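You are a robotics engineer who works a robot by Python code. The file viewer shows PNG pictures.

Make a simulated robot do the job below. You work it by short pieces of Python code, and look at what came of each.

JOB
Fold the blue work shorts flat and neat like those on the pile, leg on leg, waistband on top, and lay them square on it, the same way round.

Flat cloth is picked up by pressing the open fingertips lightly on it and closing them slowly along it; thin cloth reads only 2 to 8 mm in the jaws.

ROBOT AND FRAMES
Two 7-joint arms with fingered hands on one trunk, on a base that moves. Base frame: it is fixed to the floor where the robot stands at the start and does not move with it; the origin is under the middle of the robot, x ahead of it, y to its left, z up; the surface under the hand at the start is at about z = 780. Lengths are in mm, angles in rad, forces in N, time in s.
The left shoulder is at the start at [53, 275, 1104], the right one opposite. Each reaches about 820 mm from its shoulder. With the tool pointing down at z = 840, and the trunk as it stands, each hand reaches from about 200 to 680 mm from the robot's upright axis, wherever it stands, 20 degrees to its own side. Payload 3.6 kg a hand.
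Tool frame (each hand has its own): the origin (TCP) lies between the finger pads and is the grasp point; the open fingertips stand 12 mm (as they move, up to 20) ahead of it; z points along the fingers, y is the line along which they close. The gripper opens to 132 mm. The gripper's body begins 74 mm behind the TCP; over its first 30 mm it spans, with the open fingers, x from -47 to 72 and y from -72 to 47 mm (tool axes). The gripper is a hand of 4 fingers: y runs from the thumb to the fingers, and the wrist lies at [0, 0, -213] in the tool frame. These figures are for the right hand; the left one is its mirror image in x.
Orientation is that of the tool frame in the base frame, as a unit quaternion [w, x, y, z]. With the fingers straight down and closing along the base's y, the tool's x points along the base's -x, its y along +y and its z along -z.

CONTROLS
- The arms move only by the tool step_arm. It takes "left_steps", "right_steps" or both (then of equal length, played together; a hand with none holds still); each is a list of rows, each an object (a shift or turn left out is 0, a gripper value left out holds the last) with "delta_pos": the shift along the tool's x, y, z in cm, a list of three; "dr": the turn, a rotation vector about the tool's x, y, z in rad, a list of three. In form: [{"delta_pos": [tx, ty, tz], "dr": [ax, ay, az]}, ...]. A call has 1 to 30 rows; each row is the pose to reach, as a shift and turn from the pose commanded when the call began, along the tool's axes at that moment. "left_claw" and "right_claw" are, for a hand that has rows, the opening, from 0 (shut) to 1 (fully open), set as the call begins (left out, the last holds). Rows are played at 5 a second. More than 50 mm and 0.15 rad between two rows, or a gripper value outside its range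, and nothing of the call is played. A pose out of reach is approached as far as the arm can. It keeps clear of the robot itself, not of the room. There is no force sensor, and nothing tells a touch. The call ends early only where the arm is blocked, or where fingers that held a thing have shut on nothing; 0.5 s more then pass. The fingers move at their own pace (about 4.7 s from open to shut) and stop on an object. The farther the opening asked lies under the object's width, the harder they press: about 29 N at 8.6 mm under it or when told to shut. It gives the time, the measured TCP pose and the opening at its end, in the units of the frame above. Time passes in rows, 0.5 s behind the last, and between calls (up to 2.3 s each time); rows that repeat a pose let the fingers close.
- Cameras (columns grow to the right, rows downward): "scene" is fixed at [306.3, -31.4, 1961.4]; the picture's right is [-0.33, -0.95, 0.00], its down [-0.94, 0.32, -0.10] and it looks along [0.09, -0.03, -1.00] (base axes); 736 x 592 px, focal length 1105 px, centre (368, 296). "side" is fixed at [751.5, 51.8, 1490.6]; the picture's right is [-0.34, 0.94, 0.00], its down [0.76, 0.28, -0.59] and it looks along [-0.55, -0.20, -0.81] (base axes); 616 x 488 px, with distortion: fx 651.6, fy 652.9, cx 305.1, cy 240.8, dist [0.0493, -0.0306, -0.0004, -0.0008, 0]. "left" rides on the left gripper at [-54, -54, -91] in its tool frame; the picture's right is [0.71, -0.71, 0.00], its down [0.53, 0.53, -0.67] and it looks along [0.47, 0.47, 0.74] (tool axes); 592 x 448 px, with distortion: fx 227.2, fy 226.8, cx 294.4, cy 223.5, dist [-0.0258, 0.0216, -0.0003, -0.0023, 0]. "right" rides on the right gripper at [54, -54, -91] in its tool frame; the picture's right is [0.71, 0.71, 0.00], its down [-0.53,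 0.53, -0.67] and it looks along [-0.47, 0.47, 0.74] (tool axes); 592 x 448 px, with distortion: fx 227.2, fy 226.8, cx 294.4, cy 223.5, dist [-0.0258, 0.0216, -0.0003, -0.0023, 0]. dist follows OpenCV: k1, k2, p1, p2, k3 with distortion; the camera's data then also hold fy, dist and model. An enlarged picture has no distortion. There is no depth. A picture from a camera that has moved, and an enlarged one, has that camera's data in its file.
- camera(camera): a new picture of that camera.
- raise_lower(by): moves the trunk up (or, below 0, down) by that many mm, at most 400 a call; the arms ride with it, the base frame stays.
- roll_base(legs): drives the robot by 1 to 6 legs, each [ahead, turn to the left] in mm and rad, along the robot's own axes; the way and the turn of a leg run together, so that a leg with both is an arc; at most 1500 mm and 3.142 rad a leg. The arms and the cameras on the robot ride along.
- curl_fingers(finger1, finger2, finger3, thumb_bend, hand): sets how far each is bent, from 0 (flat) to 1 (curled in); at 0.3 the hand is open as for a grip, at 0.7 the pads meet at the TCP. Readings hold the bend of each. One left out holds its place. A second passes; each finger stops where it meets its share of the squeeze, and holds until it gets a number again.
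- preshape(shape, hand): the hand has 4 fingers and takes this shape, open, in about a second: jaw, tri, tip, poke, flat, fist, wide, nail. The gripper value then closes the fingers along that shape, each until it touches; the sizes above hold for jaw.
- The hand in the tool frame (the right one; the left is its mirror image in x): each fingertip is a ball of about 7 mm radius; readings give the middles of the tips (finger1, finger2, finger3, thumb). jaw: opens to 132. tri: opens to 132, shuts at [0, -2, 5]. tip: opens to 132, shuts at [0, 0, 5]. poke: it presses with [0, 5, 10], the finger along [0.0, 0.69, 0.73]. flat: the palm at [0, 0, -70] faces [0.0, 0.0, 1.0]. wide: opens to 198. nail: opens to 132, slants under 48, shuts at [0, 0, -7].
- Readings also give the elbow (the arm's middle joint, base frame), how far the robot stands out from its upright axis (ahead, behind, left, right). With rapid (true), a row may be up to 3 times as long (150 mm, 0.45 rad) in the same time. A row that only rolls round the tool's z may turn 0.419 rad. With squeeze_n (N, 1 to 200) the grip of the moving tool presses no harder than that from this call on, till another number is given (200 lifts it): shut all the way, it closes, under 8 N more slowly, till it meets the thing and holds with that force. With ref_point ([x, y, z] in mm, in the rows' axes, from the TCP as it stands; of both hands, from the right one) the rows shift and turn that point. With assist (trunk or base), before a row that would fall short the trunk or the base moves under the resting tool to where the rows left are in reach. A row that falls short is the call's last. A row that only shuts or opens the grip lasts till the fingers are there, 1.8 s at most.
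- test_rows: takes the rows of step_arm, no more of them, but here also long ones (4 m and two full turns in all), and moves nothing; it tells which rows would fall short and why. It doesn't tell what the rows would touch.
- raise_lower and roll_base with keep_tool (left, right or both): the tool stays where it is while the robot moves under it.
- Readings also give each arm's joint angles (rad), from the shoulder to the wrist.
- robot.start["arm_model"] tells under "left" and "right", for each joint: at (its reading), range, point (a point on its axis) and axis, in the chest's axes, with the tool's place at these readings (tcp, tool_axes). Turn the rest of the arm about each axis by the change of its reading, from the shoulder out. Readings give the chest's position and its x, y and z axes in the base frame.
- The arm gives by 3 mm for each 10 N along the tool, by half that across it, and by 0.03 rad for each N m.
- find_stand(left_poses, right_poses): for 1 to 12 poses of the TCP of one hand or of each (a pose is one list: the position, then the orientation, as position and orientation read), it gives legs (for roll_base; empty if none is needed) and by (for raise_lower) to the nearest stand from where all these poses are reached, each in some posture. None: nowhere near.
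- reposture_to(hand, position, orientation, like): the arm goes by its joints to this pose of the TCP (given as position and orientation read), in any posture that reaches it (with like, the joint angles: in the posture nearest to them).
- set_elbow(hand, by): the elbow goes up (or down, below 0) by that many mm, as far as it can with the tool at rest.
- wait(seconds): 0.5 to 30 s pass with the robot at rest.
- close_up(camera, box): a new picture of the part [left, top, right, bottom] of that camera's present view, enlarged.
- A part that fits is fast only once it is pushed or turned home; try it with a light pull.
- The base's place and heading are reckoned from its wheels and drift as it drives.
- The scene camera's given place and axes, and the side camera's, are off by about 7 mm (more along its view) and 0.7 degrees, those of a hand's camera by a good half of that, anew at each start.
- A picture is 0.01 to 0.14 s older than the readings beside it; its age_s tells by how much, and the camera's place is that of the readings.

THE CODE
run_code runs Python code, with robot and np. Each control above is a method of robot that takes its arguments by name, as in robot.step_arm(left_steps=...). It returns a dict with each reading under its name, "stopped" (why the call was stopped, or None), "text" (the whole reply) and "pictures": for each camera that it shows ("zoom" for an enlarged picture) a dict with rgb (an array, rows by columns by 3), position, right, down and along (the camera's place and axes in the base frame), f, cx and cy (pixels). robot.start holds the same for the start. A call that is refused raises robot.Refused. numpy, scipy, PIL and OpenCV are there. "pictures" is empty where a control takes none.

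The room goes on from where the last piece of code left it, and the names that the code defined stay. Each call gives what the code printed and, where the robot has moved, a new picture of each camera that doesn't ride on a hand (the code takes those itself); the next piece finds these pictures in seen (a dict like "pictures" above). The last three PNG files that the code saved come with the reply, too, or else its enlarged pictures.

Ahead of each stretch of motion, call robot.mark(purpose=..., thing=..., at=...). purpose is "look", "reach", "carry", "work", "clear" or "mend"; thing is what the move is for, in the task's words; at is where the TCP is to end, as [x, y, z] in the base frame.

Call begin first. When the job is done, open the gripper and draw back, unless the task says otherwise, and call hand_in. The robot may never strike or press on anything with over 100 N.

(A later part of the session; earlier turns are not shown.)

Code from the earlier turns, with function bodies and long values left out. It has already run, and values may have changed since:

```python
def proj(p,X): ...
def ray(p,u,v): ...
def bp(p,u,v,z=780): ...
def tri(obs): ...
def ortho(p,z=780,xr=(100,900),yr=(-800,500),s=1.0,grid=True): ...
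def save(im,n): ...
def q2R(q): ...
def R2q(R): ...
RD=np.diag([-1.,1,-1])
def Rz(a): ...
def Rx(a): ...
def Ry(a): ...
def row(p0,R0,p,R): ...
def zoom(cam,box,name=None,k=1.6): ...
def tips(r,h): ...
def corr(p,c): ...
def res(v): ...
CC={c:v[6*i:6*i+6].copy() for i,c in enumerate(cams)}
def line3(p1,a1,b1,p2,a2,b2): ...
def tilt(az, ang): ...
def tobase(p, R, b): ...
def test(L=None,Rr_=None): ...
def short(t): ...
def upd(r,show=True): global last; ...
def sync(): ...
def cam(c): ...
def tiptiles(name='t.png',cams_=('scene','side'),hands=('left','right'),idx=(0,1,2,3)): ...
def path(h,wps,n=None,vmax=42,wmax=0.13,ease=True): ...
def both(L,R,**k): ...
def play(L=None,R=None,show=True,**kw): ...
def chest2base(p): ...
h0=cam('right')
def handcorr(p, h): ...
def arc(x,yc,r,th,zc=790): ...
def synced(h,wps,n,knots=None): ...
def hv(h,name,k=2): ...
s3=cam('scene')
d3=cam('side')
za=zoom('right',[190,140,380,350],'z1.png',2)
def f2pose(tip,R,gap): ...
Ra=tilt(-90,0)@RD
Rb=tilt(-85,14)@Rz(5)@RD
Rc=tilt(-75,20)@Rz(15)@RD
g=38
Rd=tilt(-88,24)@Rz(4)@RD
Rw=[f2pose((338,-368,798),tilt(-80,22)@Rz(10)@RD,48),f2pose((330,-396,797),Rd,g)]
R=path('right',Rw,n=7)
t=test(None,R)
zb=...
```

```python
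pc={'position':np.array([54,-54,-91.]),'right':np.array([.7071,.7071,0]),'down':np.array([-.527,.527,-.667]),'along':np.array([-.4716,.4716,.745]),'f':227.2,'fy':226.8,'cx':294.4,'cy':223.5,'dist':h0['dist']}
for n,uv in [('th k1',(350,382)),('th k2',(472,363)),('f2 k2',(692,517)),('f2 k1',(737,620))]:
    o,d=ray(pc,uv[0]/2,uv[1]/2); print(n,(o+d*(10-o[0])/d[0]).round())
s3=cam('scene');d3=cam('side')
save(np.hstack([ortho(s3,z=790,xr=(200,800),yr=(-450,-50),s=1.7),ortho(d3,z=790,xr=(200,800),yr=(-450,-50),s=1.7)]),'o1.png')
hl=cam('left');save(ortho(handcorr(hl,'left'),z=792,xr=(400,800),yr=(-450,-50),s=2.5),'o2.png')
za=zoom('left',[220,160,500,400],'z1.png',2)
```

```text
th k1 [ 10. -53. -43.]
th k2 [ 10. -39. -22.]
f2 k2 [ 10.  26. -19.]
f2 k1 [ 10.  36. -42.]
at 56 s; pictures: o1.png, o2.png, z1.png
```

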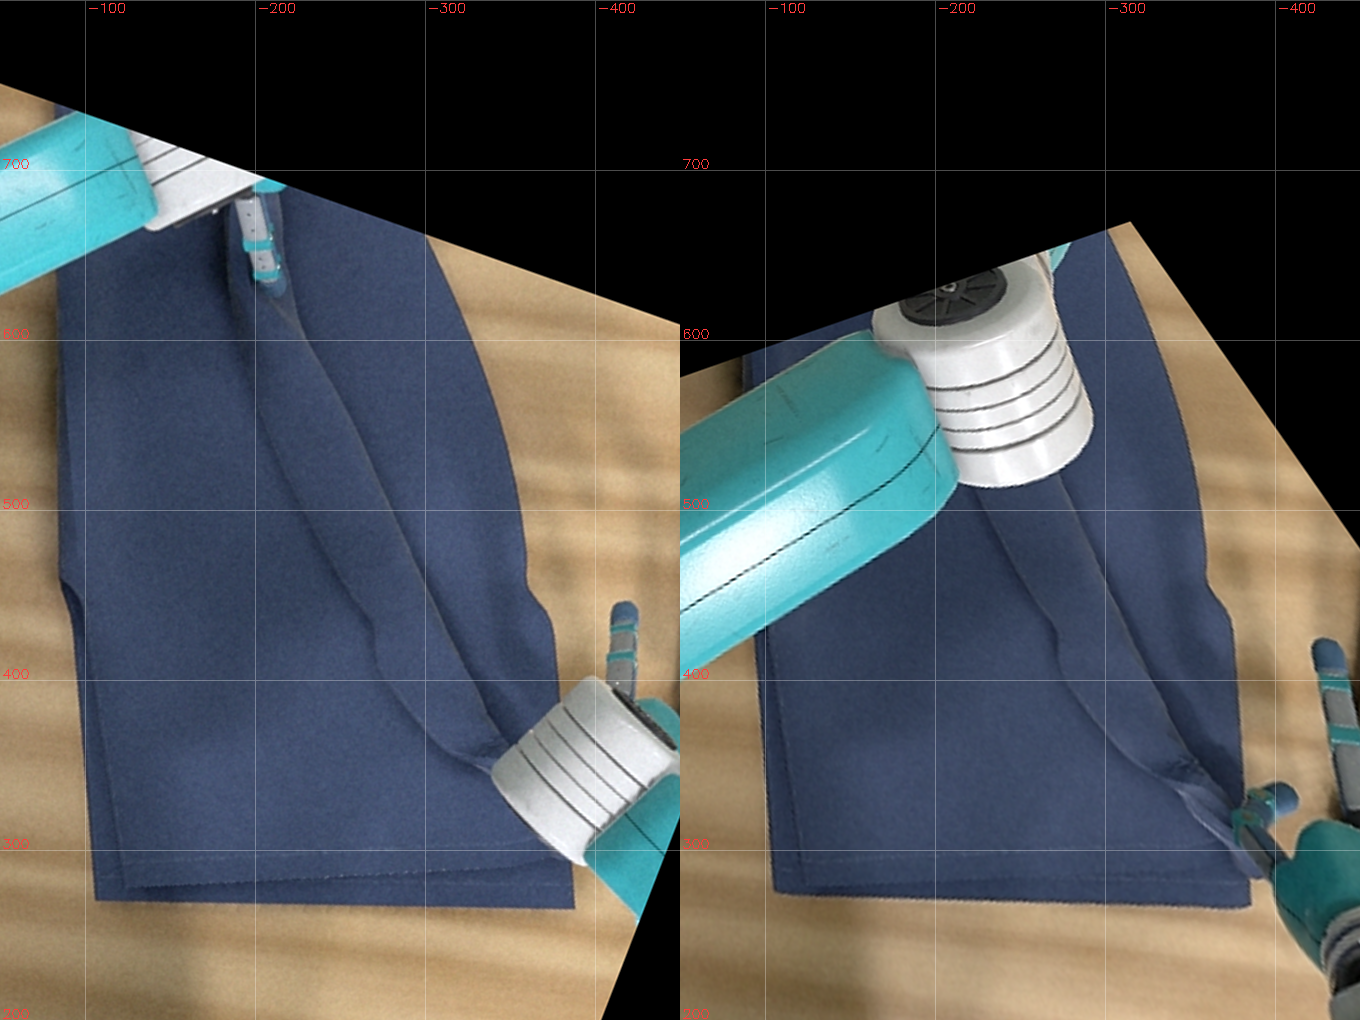

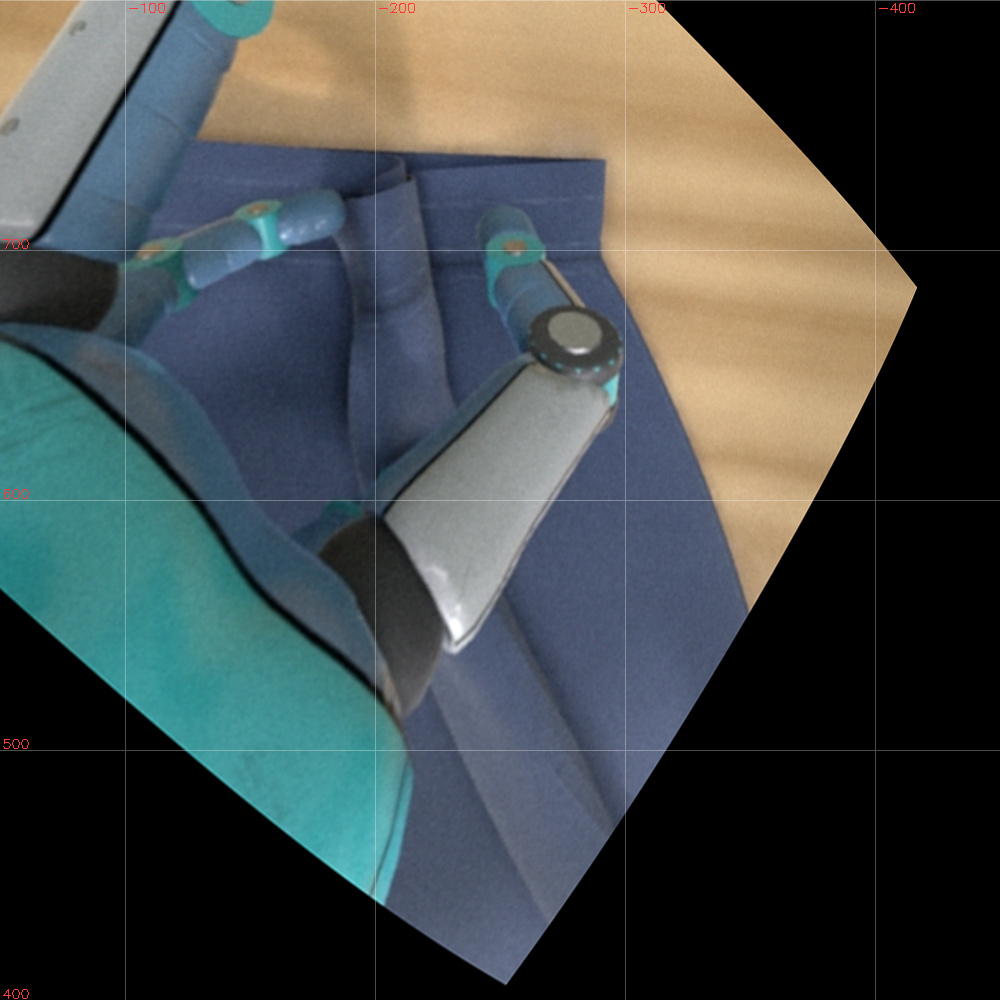

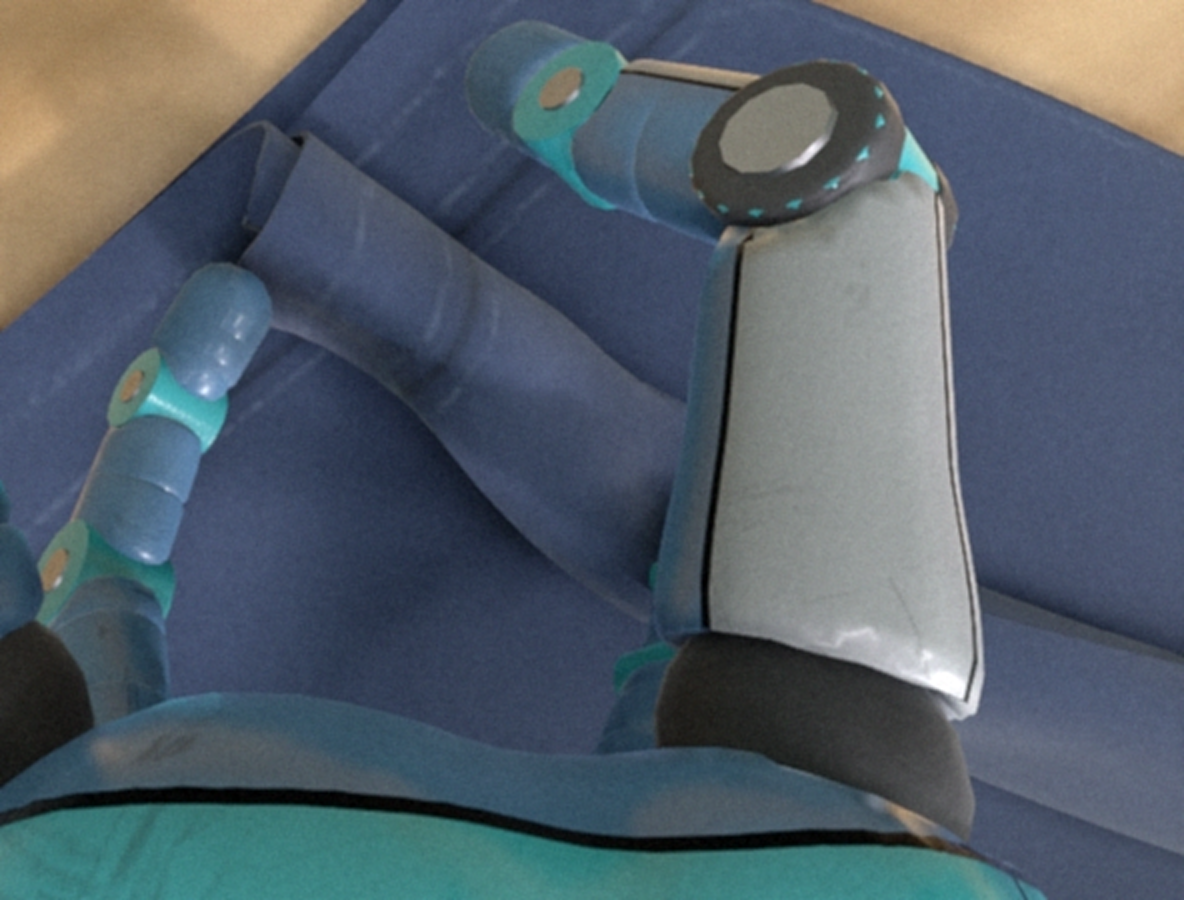

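```python
gl=30;gr=36
RLp=tilt(-62,38)@Rz(28)@RD
RRp=Rz(33)@RD
Lw=[((705,-200,862),tilt(-48,32)@Rz(8)@RD),f2pose((652,-165,828),RLp,gl)]
Rw=[((332,-405,850),tilt(-85,14)@Rz(12)@RD),((322,-350,852),RRp)]
L,R=both(Lw,Rw,vmax=25,wmax=0.08)
t=test(L,R);print(len(R),t)
if t.startswith('every'):
    robot.mark(purpose='mend',thing='raised ends of the folded-back side margin of the blue work shorts',at=[322,-350,815])
    r=play(L,R,left_claw=gl/132,right_claw=gr/132)
    hl=cam('left');hr=cam('right')
    za=zoom('left',[160,100,460,350],'z1.png',2);zb=zoom('right',[150,80,450,330],'z2.png',2);zc=zoom('side',[40,150,260,420],'z3.png',2)
```

```text
9 every row is in reach
left fingertips at the last pose, as now bent (base frame): [[740.0, -127.0, 854.0], [649.0, -160.0, 826.0], [571.0, -217.0, 854.0], [670.0, -200.0, 861.0]]
right fingertips at the last pose, as now bent (base frame): [[244.0, -401.0, 858.0], [309.0, -329.0, 847.0], [398.0, -300.0, 857.0], [336.0, -371.0, 846.0]]
t 58.1 stopped None base [7.2, 29.5, -0.566] chest [15.9, 16.7, 1080.4]
  left [657.7, -177.0, 847.5] [0.079, -0.227, 0.918, -0.316] gap 30.8 tips [[-94.2, -0.1, -7.0], [0.2, 21.4, 5.0], [93.5, -0.9, -8.4], [-0.1, -22.5, 4.5]] bend [0.07, 0.61, 0.06, 0.61] 
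    q [1.368, 0.859, -1.36, 1.386, -1.847, 0.752, 0.41] elb [509.9, 209.9, 1072.1]
  right [321.8, -349.7, 852.0] [0.001, -0.284, 0.959, 0.001] gap 35.7 tips [[93.2, -0.4, -5.7], [0.7, 26.0, 5.6], [-93.6, -0.4, -6.9], [0.3, -25.9, 5.8]] bend [0.08, 0.59, 0.08, 0.6] 
    q [1.527, 0.819, -1.412, 1.728, 1.606, -1.407, -1.499] elb [76.1, -498.0, 1111.9]
left err [-1.   0.6  2. ] rot [ 0.001 -0.001 -0.003] gap 30.8
right err [-0.2  0.3  0. ] rot [ 0.002 -0.001 -0.   ] gap 35.7
at 58 s; pictures: scene, side, z1.png, z2.png, z3.png
```

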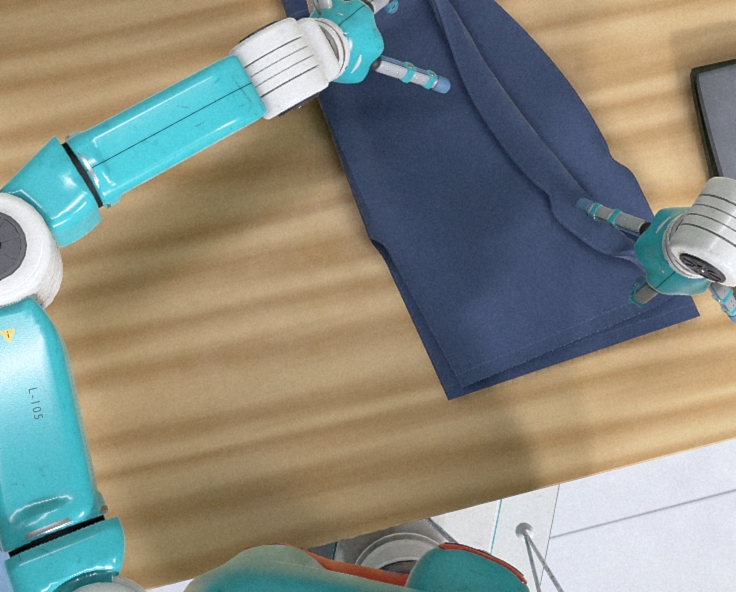

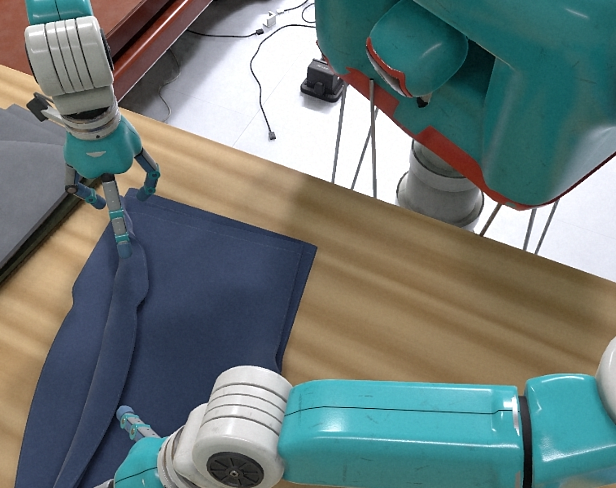

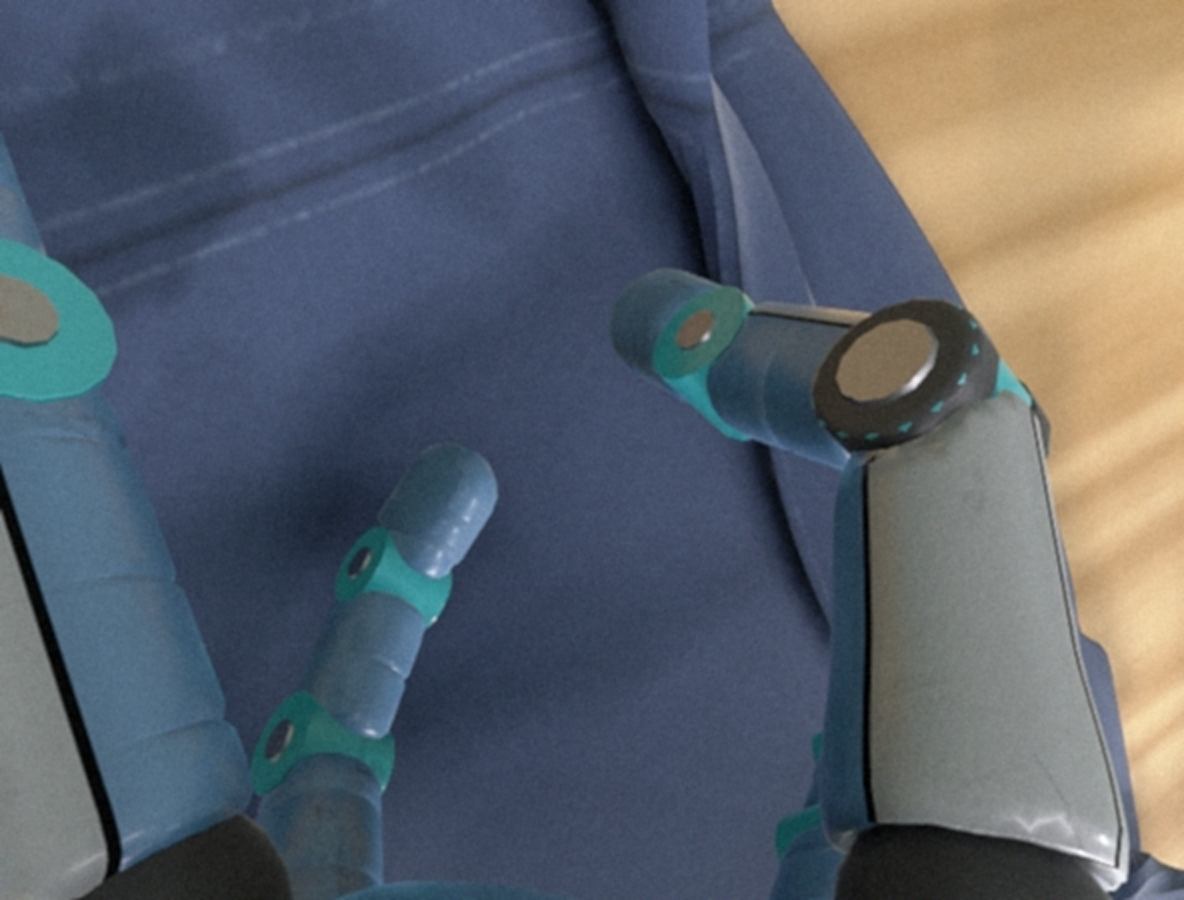

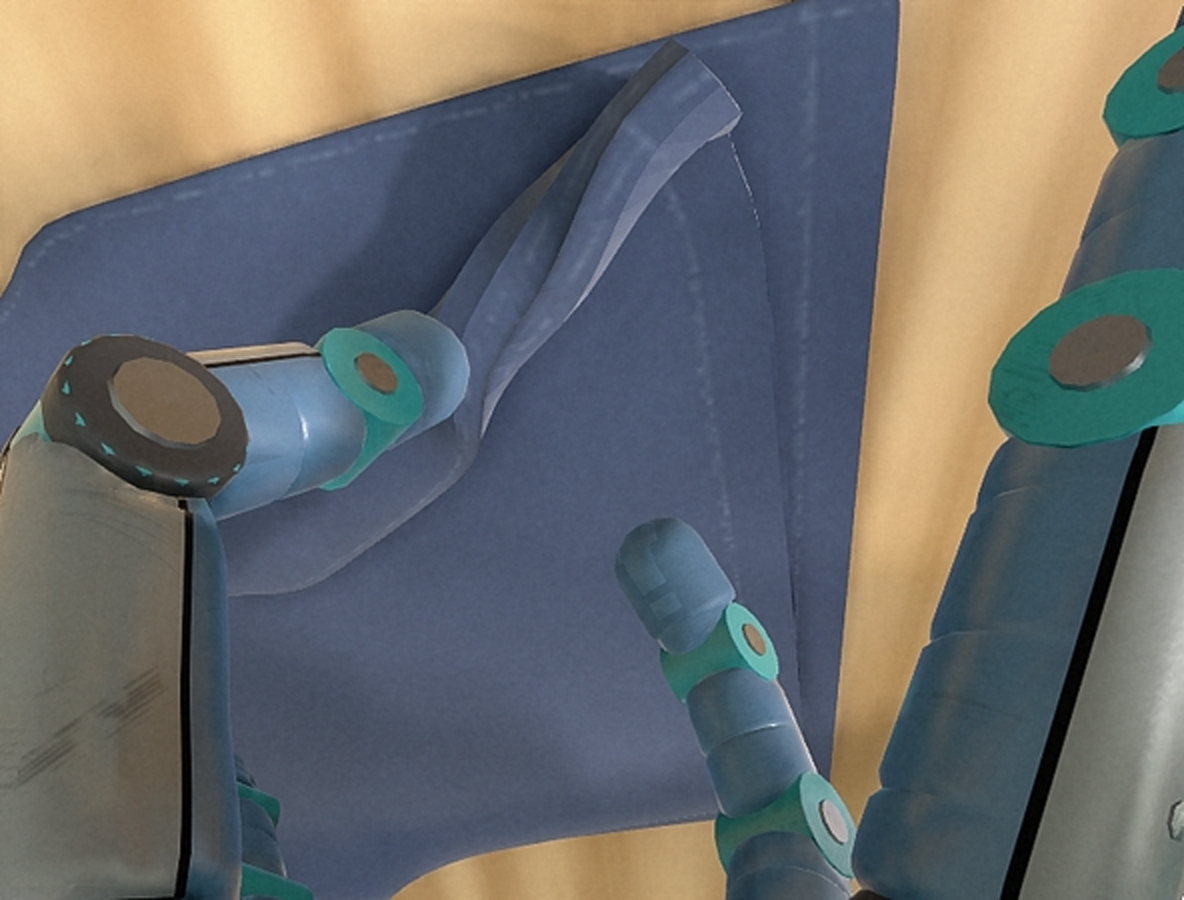

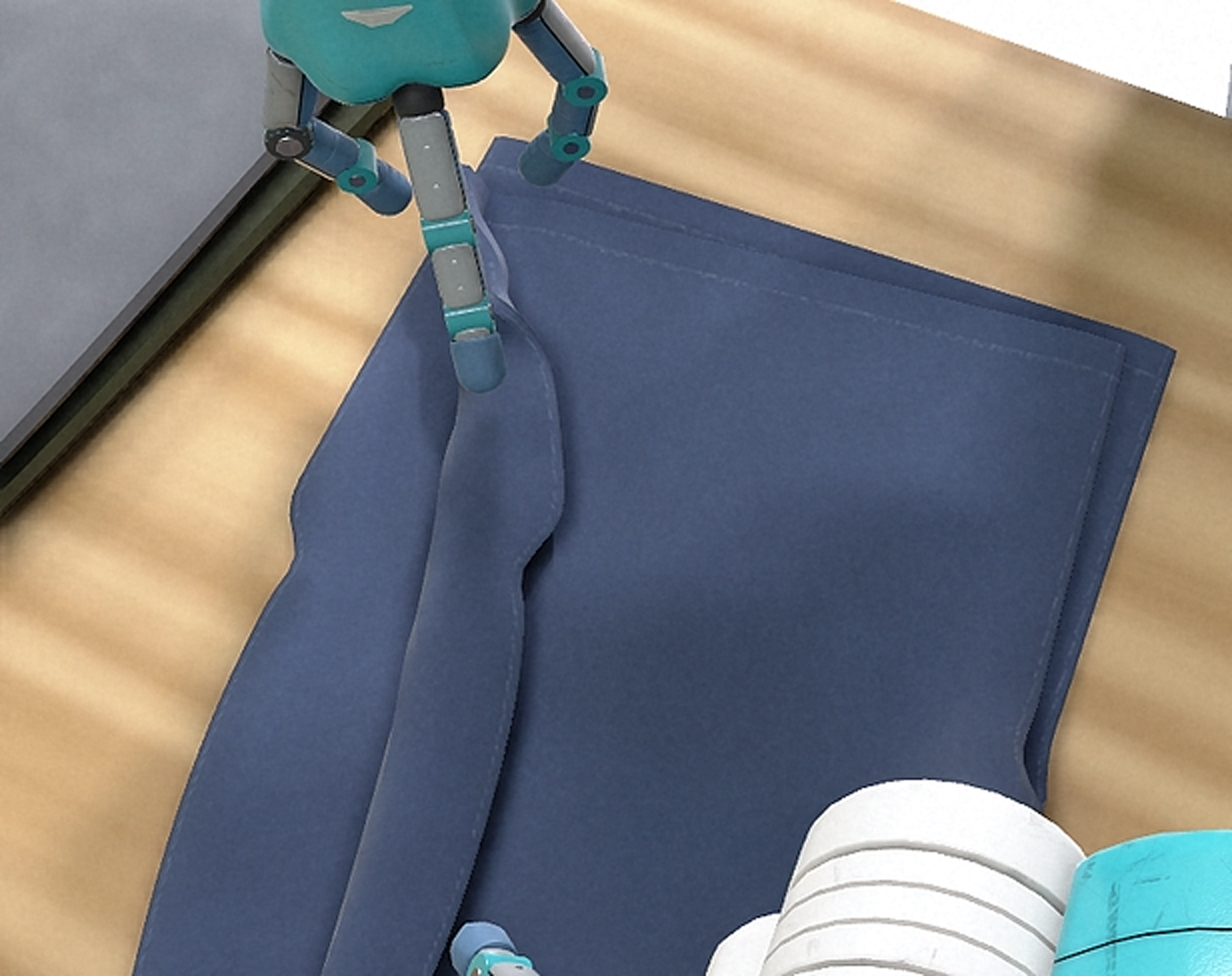

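```python
s3=cam('scene');d3=cam('side')
zs=zoom('scene',[400,0,700,320]);zd=zoom('side',[0,160,260,488])
zs=corr(zs,CC['scene']);zd=corr(zd,CC['side'])
save(np.hstack([ortho(zs,z=800,xr=(250,750),yr=(-420,-150),s=2.2),ortho(zd,z=800,xr=(250,750),yr=(-420,-150),s=2.2)]),'o1.png')
hl=cam('left');hr=cam('right')
save(np.hstack([ortho(handcorr(hl,'left'),z=800,xr=(250,750),yr=(-420,-150),s=2.2),ortho(handcorr(hr,'right'),z=800,xr=(250,750),yr=(-420,-150),s=2.2)]),'o2.png')
print(hl['position'],hr['position'])
```

```text
[ 698.2 -140.   951.5] [ 306.3 -424.5  942.5]
at 58 s; pictures: o1.png, o2.png
```

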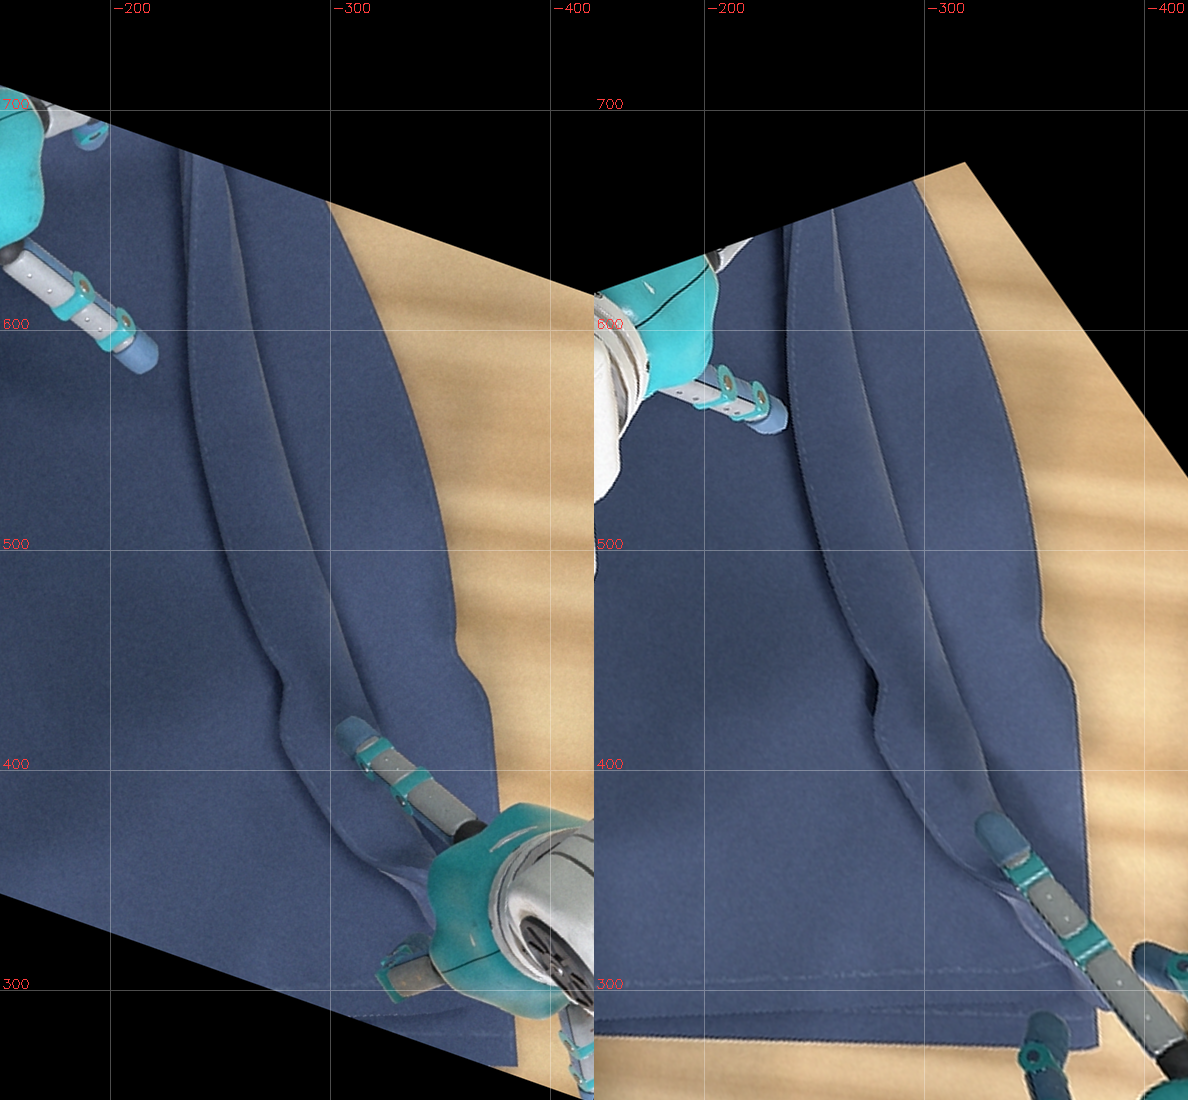

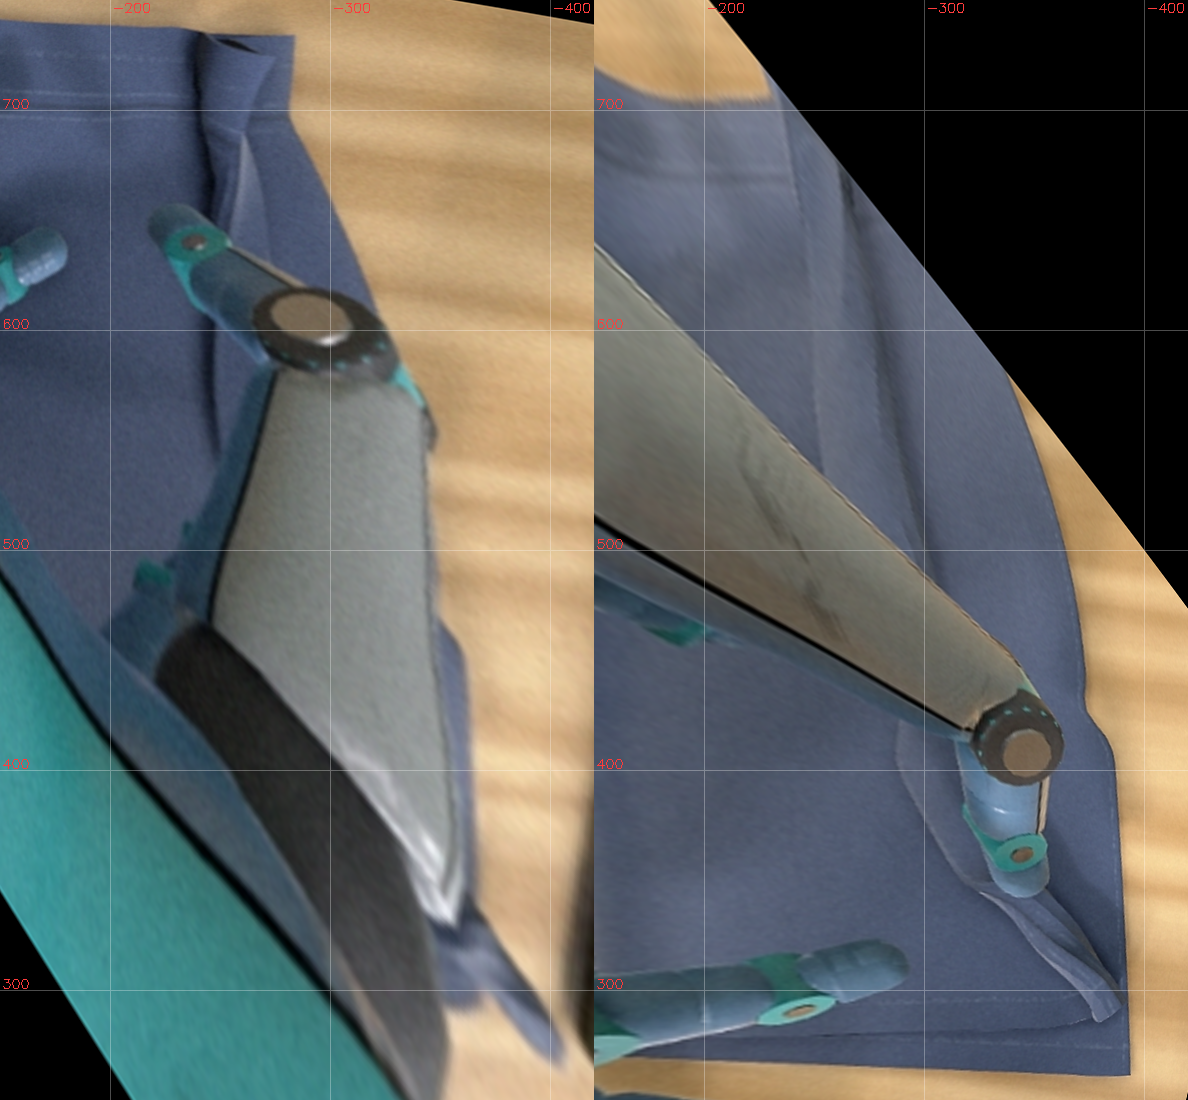

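```python
gl=48;gr=64
oL=np.array([-6,-11,-2]);oR=np.array([-5,-2,0])
RLp=tilt(-62,41)@Rz(28)@RD
RRp=tilt(-72,27)@Rz(18)@RD
pl_=[(598,-218,801),(602,-246,802),(606,-272,812),(611,-298,808),(615,-322,801)]
pr_=[(413,-260,796),(423,-288,797),(432,-315,808),(440,-342,804),(447,-366,796)]
La=[f2pose(np.array([610,-195,826])+oL,RLp,gl),f2pose(np.array(pl_[0])+oL,RLp,gl)]
Ra=[f2pose(np.array([385,-262,838])+oR,tilt(-70,20)@Rz(22)@RD,gr),f2pose(np.array(pr_[0])+oR,RRp,gr)]
L,R=synced('left',La,10,[0,2,3]),synced('right',Ra,10,[0,2,3])
Lb=[f2pose(np.array(p)+oL,RLp,gl) for p in pl_[1:]];Rb=[f2pose(np.array(p)+oR,RRp,gr) for p in pr_[1:]]
t=test(L+Lb,R+Rb);print(t)
if t.startswith('every'):
    robot.mark(purpose='mend',thing='turn the side margin of the blue work shorts over outward',at=[float(x) for x in Rb[-1][0]])
    r=play(L,R,left_claw=gl/132,right_claw=gr/132)
    za=zoom('left',[160,100,460,350],'z1.png',2);zb=zoom('right',[150,80,450,330],'z2.png',2);zc=zoom('side',[0,180,260,488],'z3.png',2)
```

```text
every row is in reach
left fingertips at the last pose, as now bent (base frame): [[699.0, -302.0, 830.0], [612.0, -339.0, 808.0], [532.0, -390.0, 831.0], [627.0, -368.0, 836.0]]
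right fingertips at the last pose, as now bent (base frame): [[363.0, -425.0, 824.0], [446.0, -380.0, 803.0], [540.0, -367.0, 825.0], [460.0, -423.0, 824.0]]
t 60.6 stopped None base [7.2, 29.5, -0.566] chest [15.9, 16.8, 1080.6]
  left [600.6, -246.4, 824.7] [0.084, -0.227, 0.91, -0.337] gap 48.3 tips [[-94.2, -0.1, -7.0], [0.0, 31.0, 5.0], [93.5, -0.9, -8.4], [-0.3, -30.8, 5.1]] bend [0.07, 0.56, 0.07, 0.56] 
    q [1.372, 0.672, -1.389, 1.381, -2.101, 0.752, 0.698] elb [499.1, 157.2, 1052.1]
  right [417.8, -293.2, 818.7] [0.037, -0.151, 0.961, -0.229] gap 62.7 tips [[93.2, -0.4, -5.7], [-0.7, 38.6, 4.4], [-93.6, -0.4, -6.9], [-0.2, -38.2, 6.1]] bend [0.08, 0.51, 0.07, 0.51] 
    q [1.644, 0.33, -1.593, 1.412, 1.237, -1.504, -0.979] elb [180.0, -382.9, 1097.0]
left err [-0.8  0.4  1.6] rot [0.005 0.003 0.   ] gap 48.3
right err [-0.2 -0.3  0.5] rot [ 0.004 -0.001 -0.002] gap 62.7
at 61 s; pictures: scene, side, z1.png, z2.png, z3.png
```

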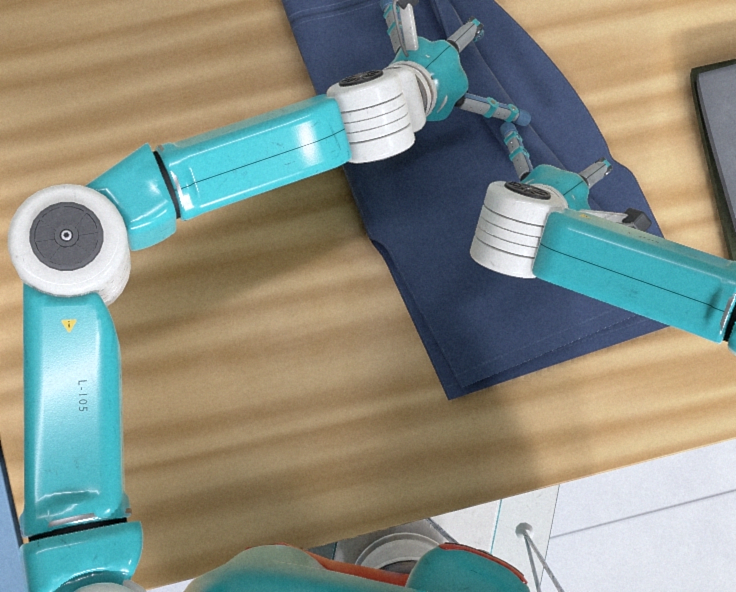

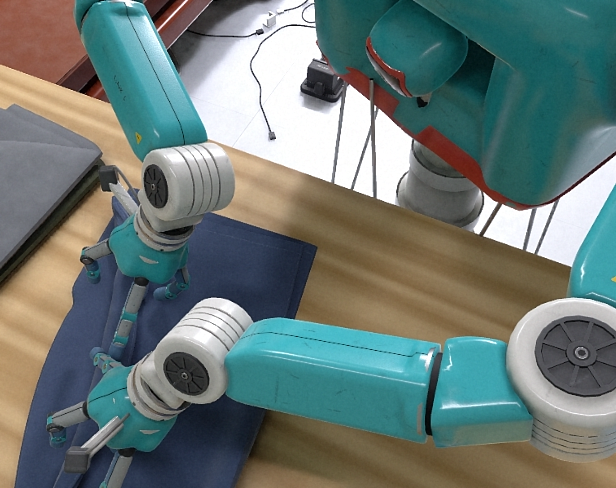

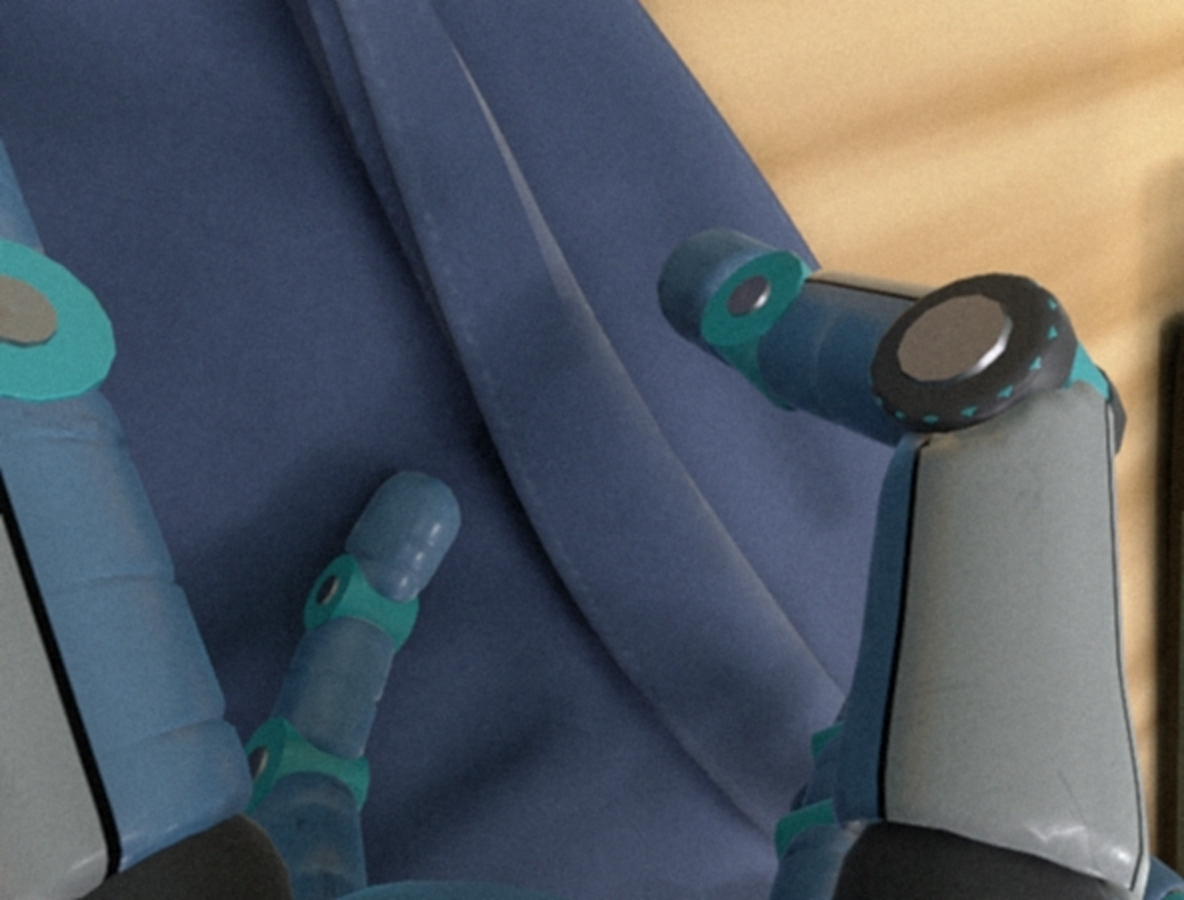

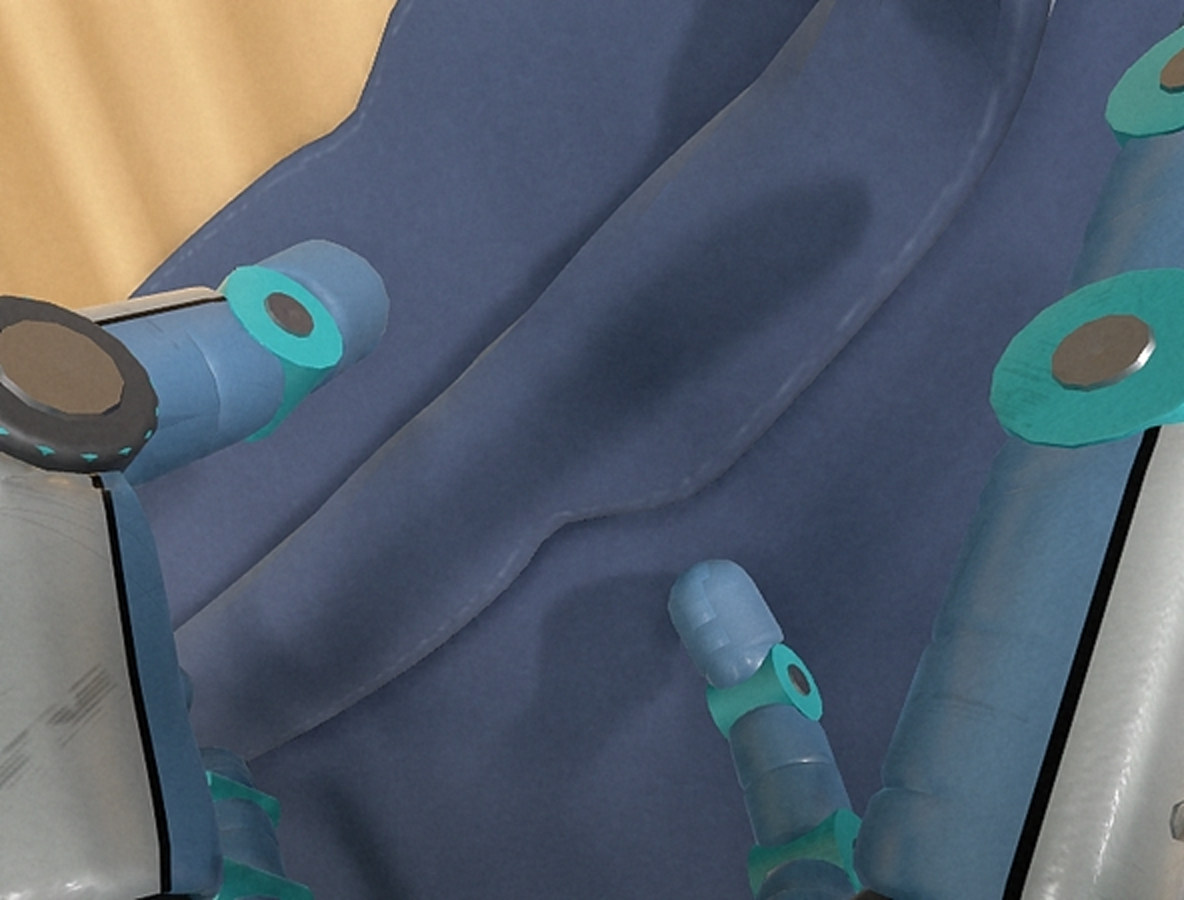

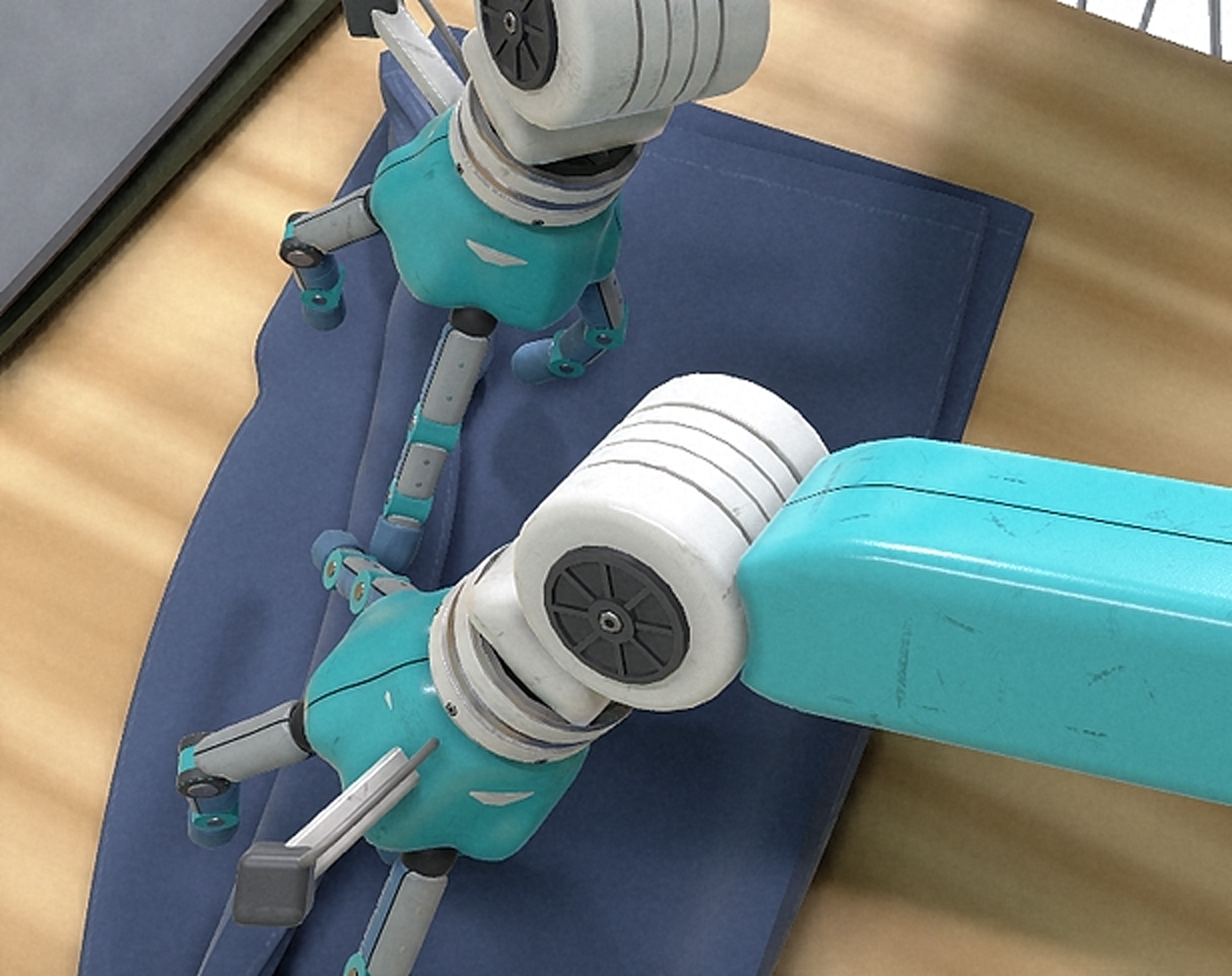

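```python
pl_=[(602,-246,800.5),(606,-272,811),(611,-298,808),(615,-324,800)]
pr_=[(423,-288,794),(432,-315,806),(440,-342,804),(447,-368,795)]
Lb=[f2pose(np.array(p)+oL,RLp,gl) for p in pl_];Rb=[f2pose(np.array(p)+oR,RRp,gr) for p in pr_]
L,R=synced('left',Lb,14),synced('right',Rb,14)
r=play(L,R)
za=zoom('left',[160,100,460,350],'z1.png',2);zb=zoom('right',[150,80,450,330],'z2.png',2);zc=zoom('side',[0,180,260,488],'z3.png',2)
```

```text
t 63.9 stopped None base [7.2, 29.5, -0.566] chest [16.0, 16.7, 1081.3]
  left [619.6, -351.3, 825.2] [0.084, -0.234, 0.908, -0.338] gap 48.3 tips [[-95.3, 0.5, -8.5], [0.0, 31.0, 5.0], [94.8, -0.5, -8.8], [-0.3, -30.8, 5.1]] bend [0.06, 0.55, 0.05, 0.56] 
    q [1.463, 0.215, -1.309, 0.611, -1.82, 0.703, 0.255] elb [431.2, 29.9, 1039.1]
  right [450.5, -400.9, 816.0] [0.034, -0.159, 0.959, -0.23] gap 62.7 tips [[93.4, -0.3, -6.8], [-0.7, 38.6, 4.4], [-95.1, -0.5, -7.6], [-0.2, -38.2, 6.1]] bend [0.08, 0.51, 0.06, 0.51] 
    q [1.602, 0.424, -1.613, 1.182, 1.241, -1.368, -1.292] elb [162.9, -411.2, 1092.9]
left err [1.2 1.5 3.1] rot [0.001 0.007 0.014] gap 48.3
right err [-1.5 -0.  -1.2] rot [-0.001  0.008  0.013] gap 62.7
at 64 s; pictures: scene, side, z1.png, z2.png, z3.png
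```

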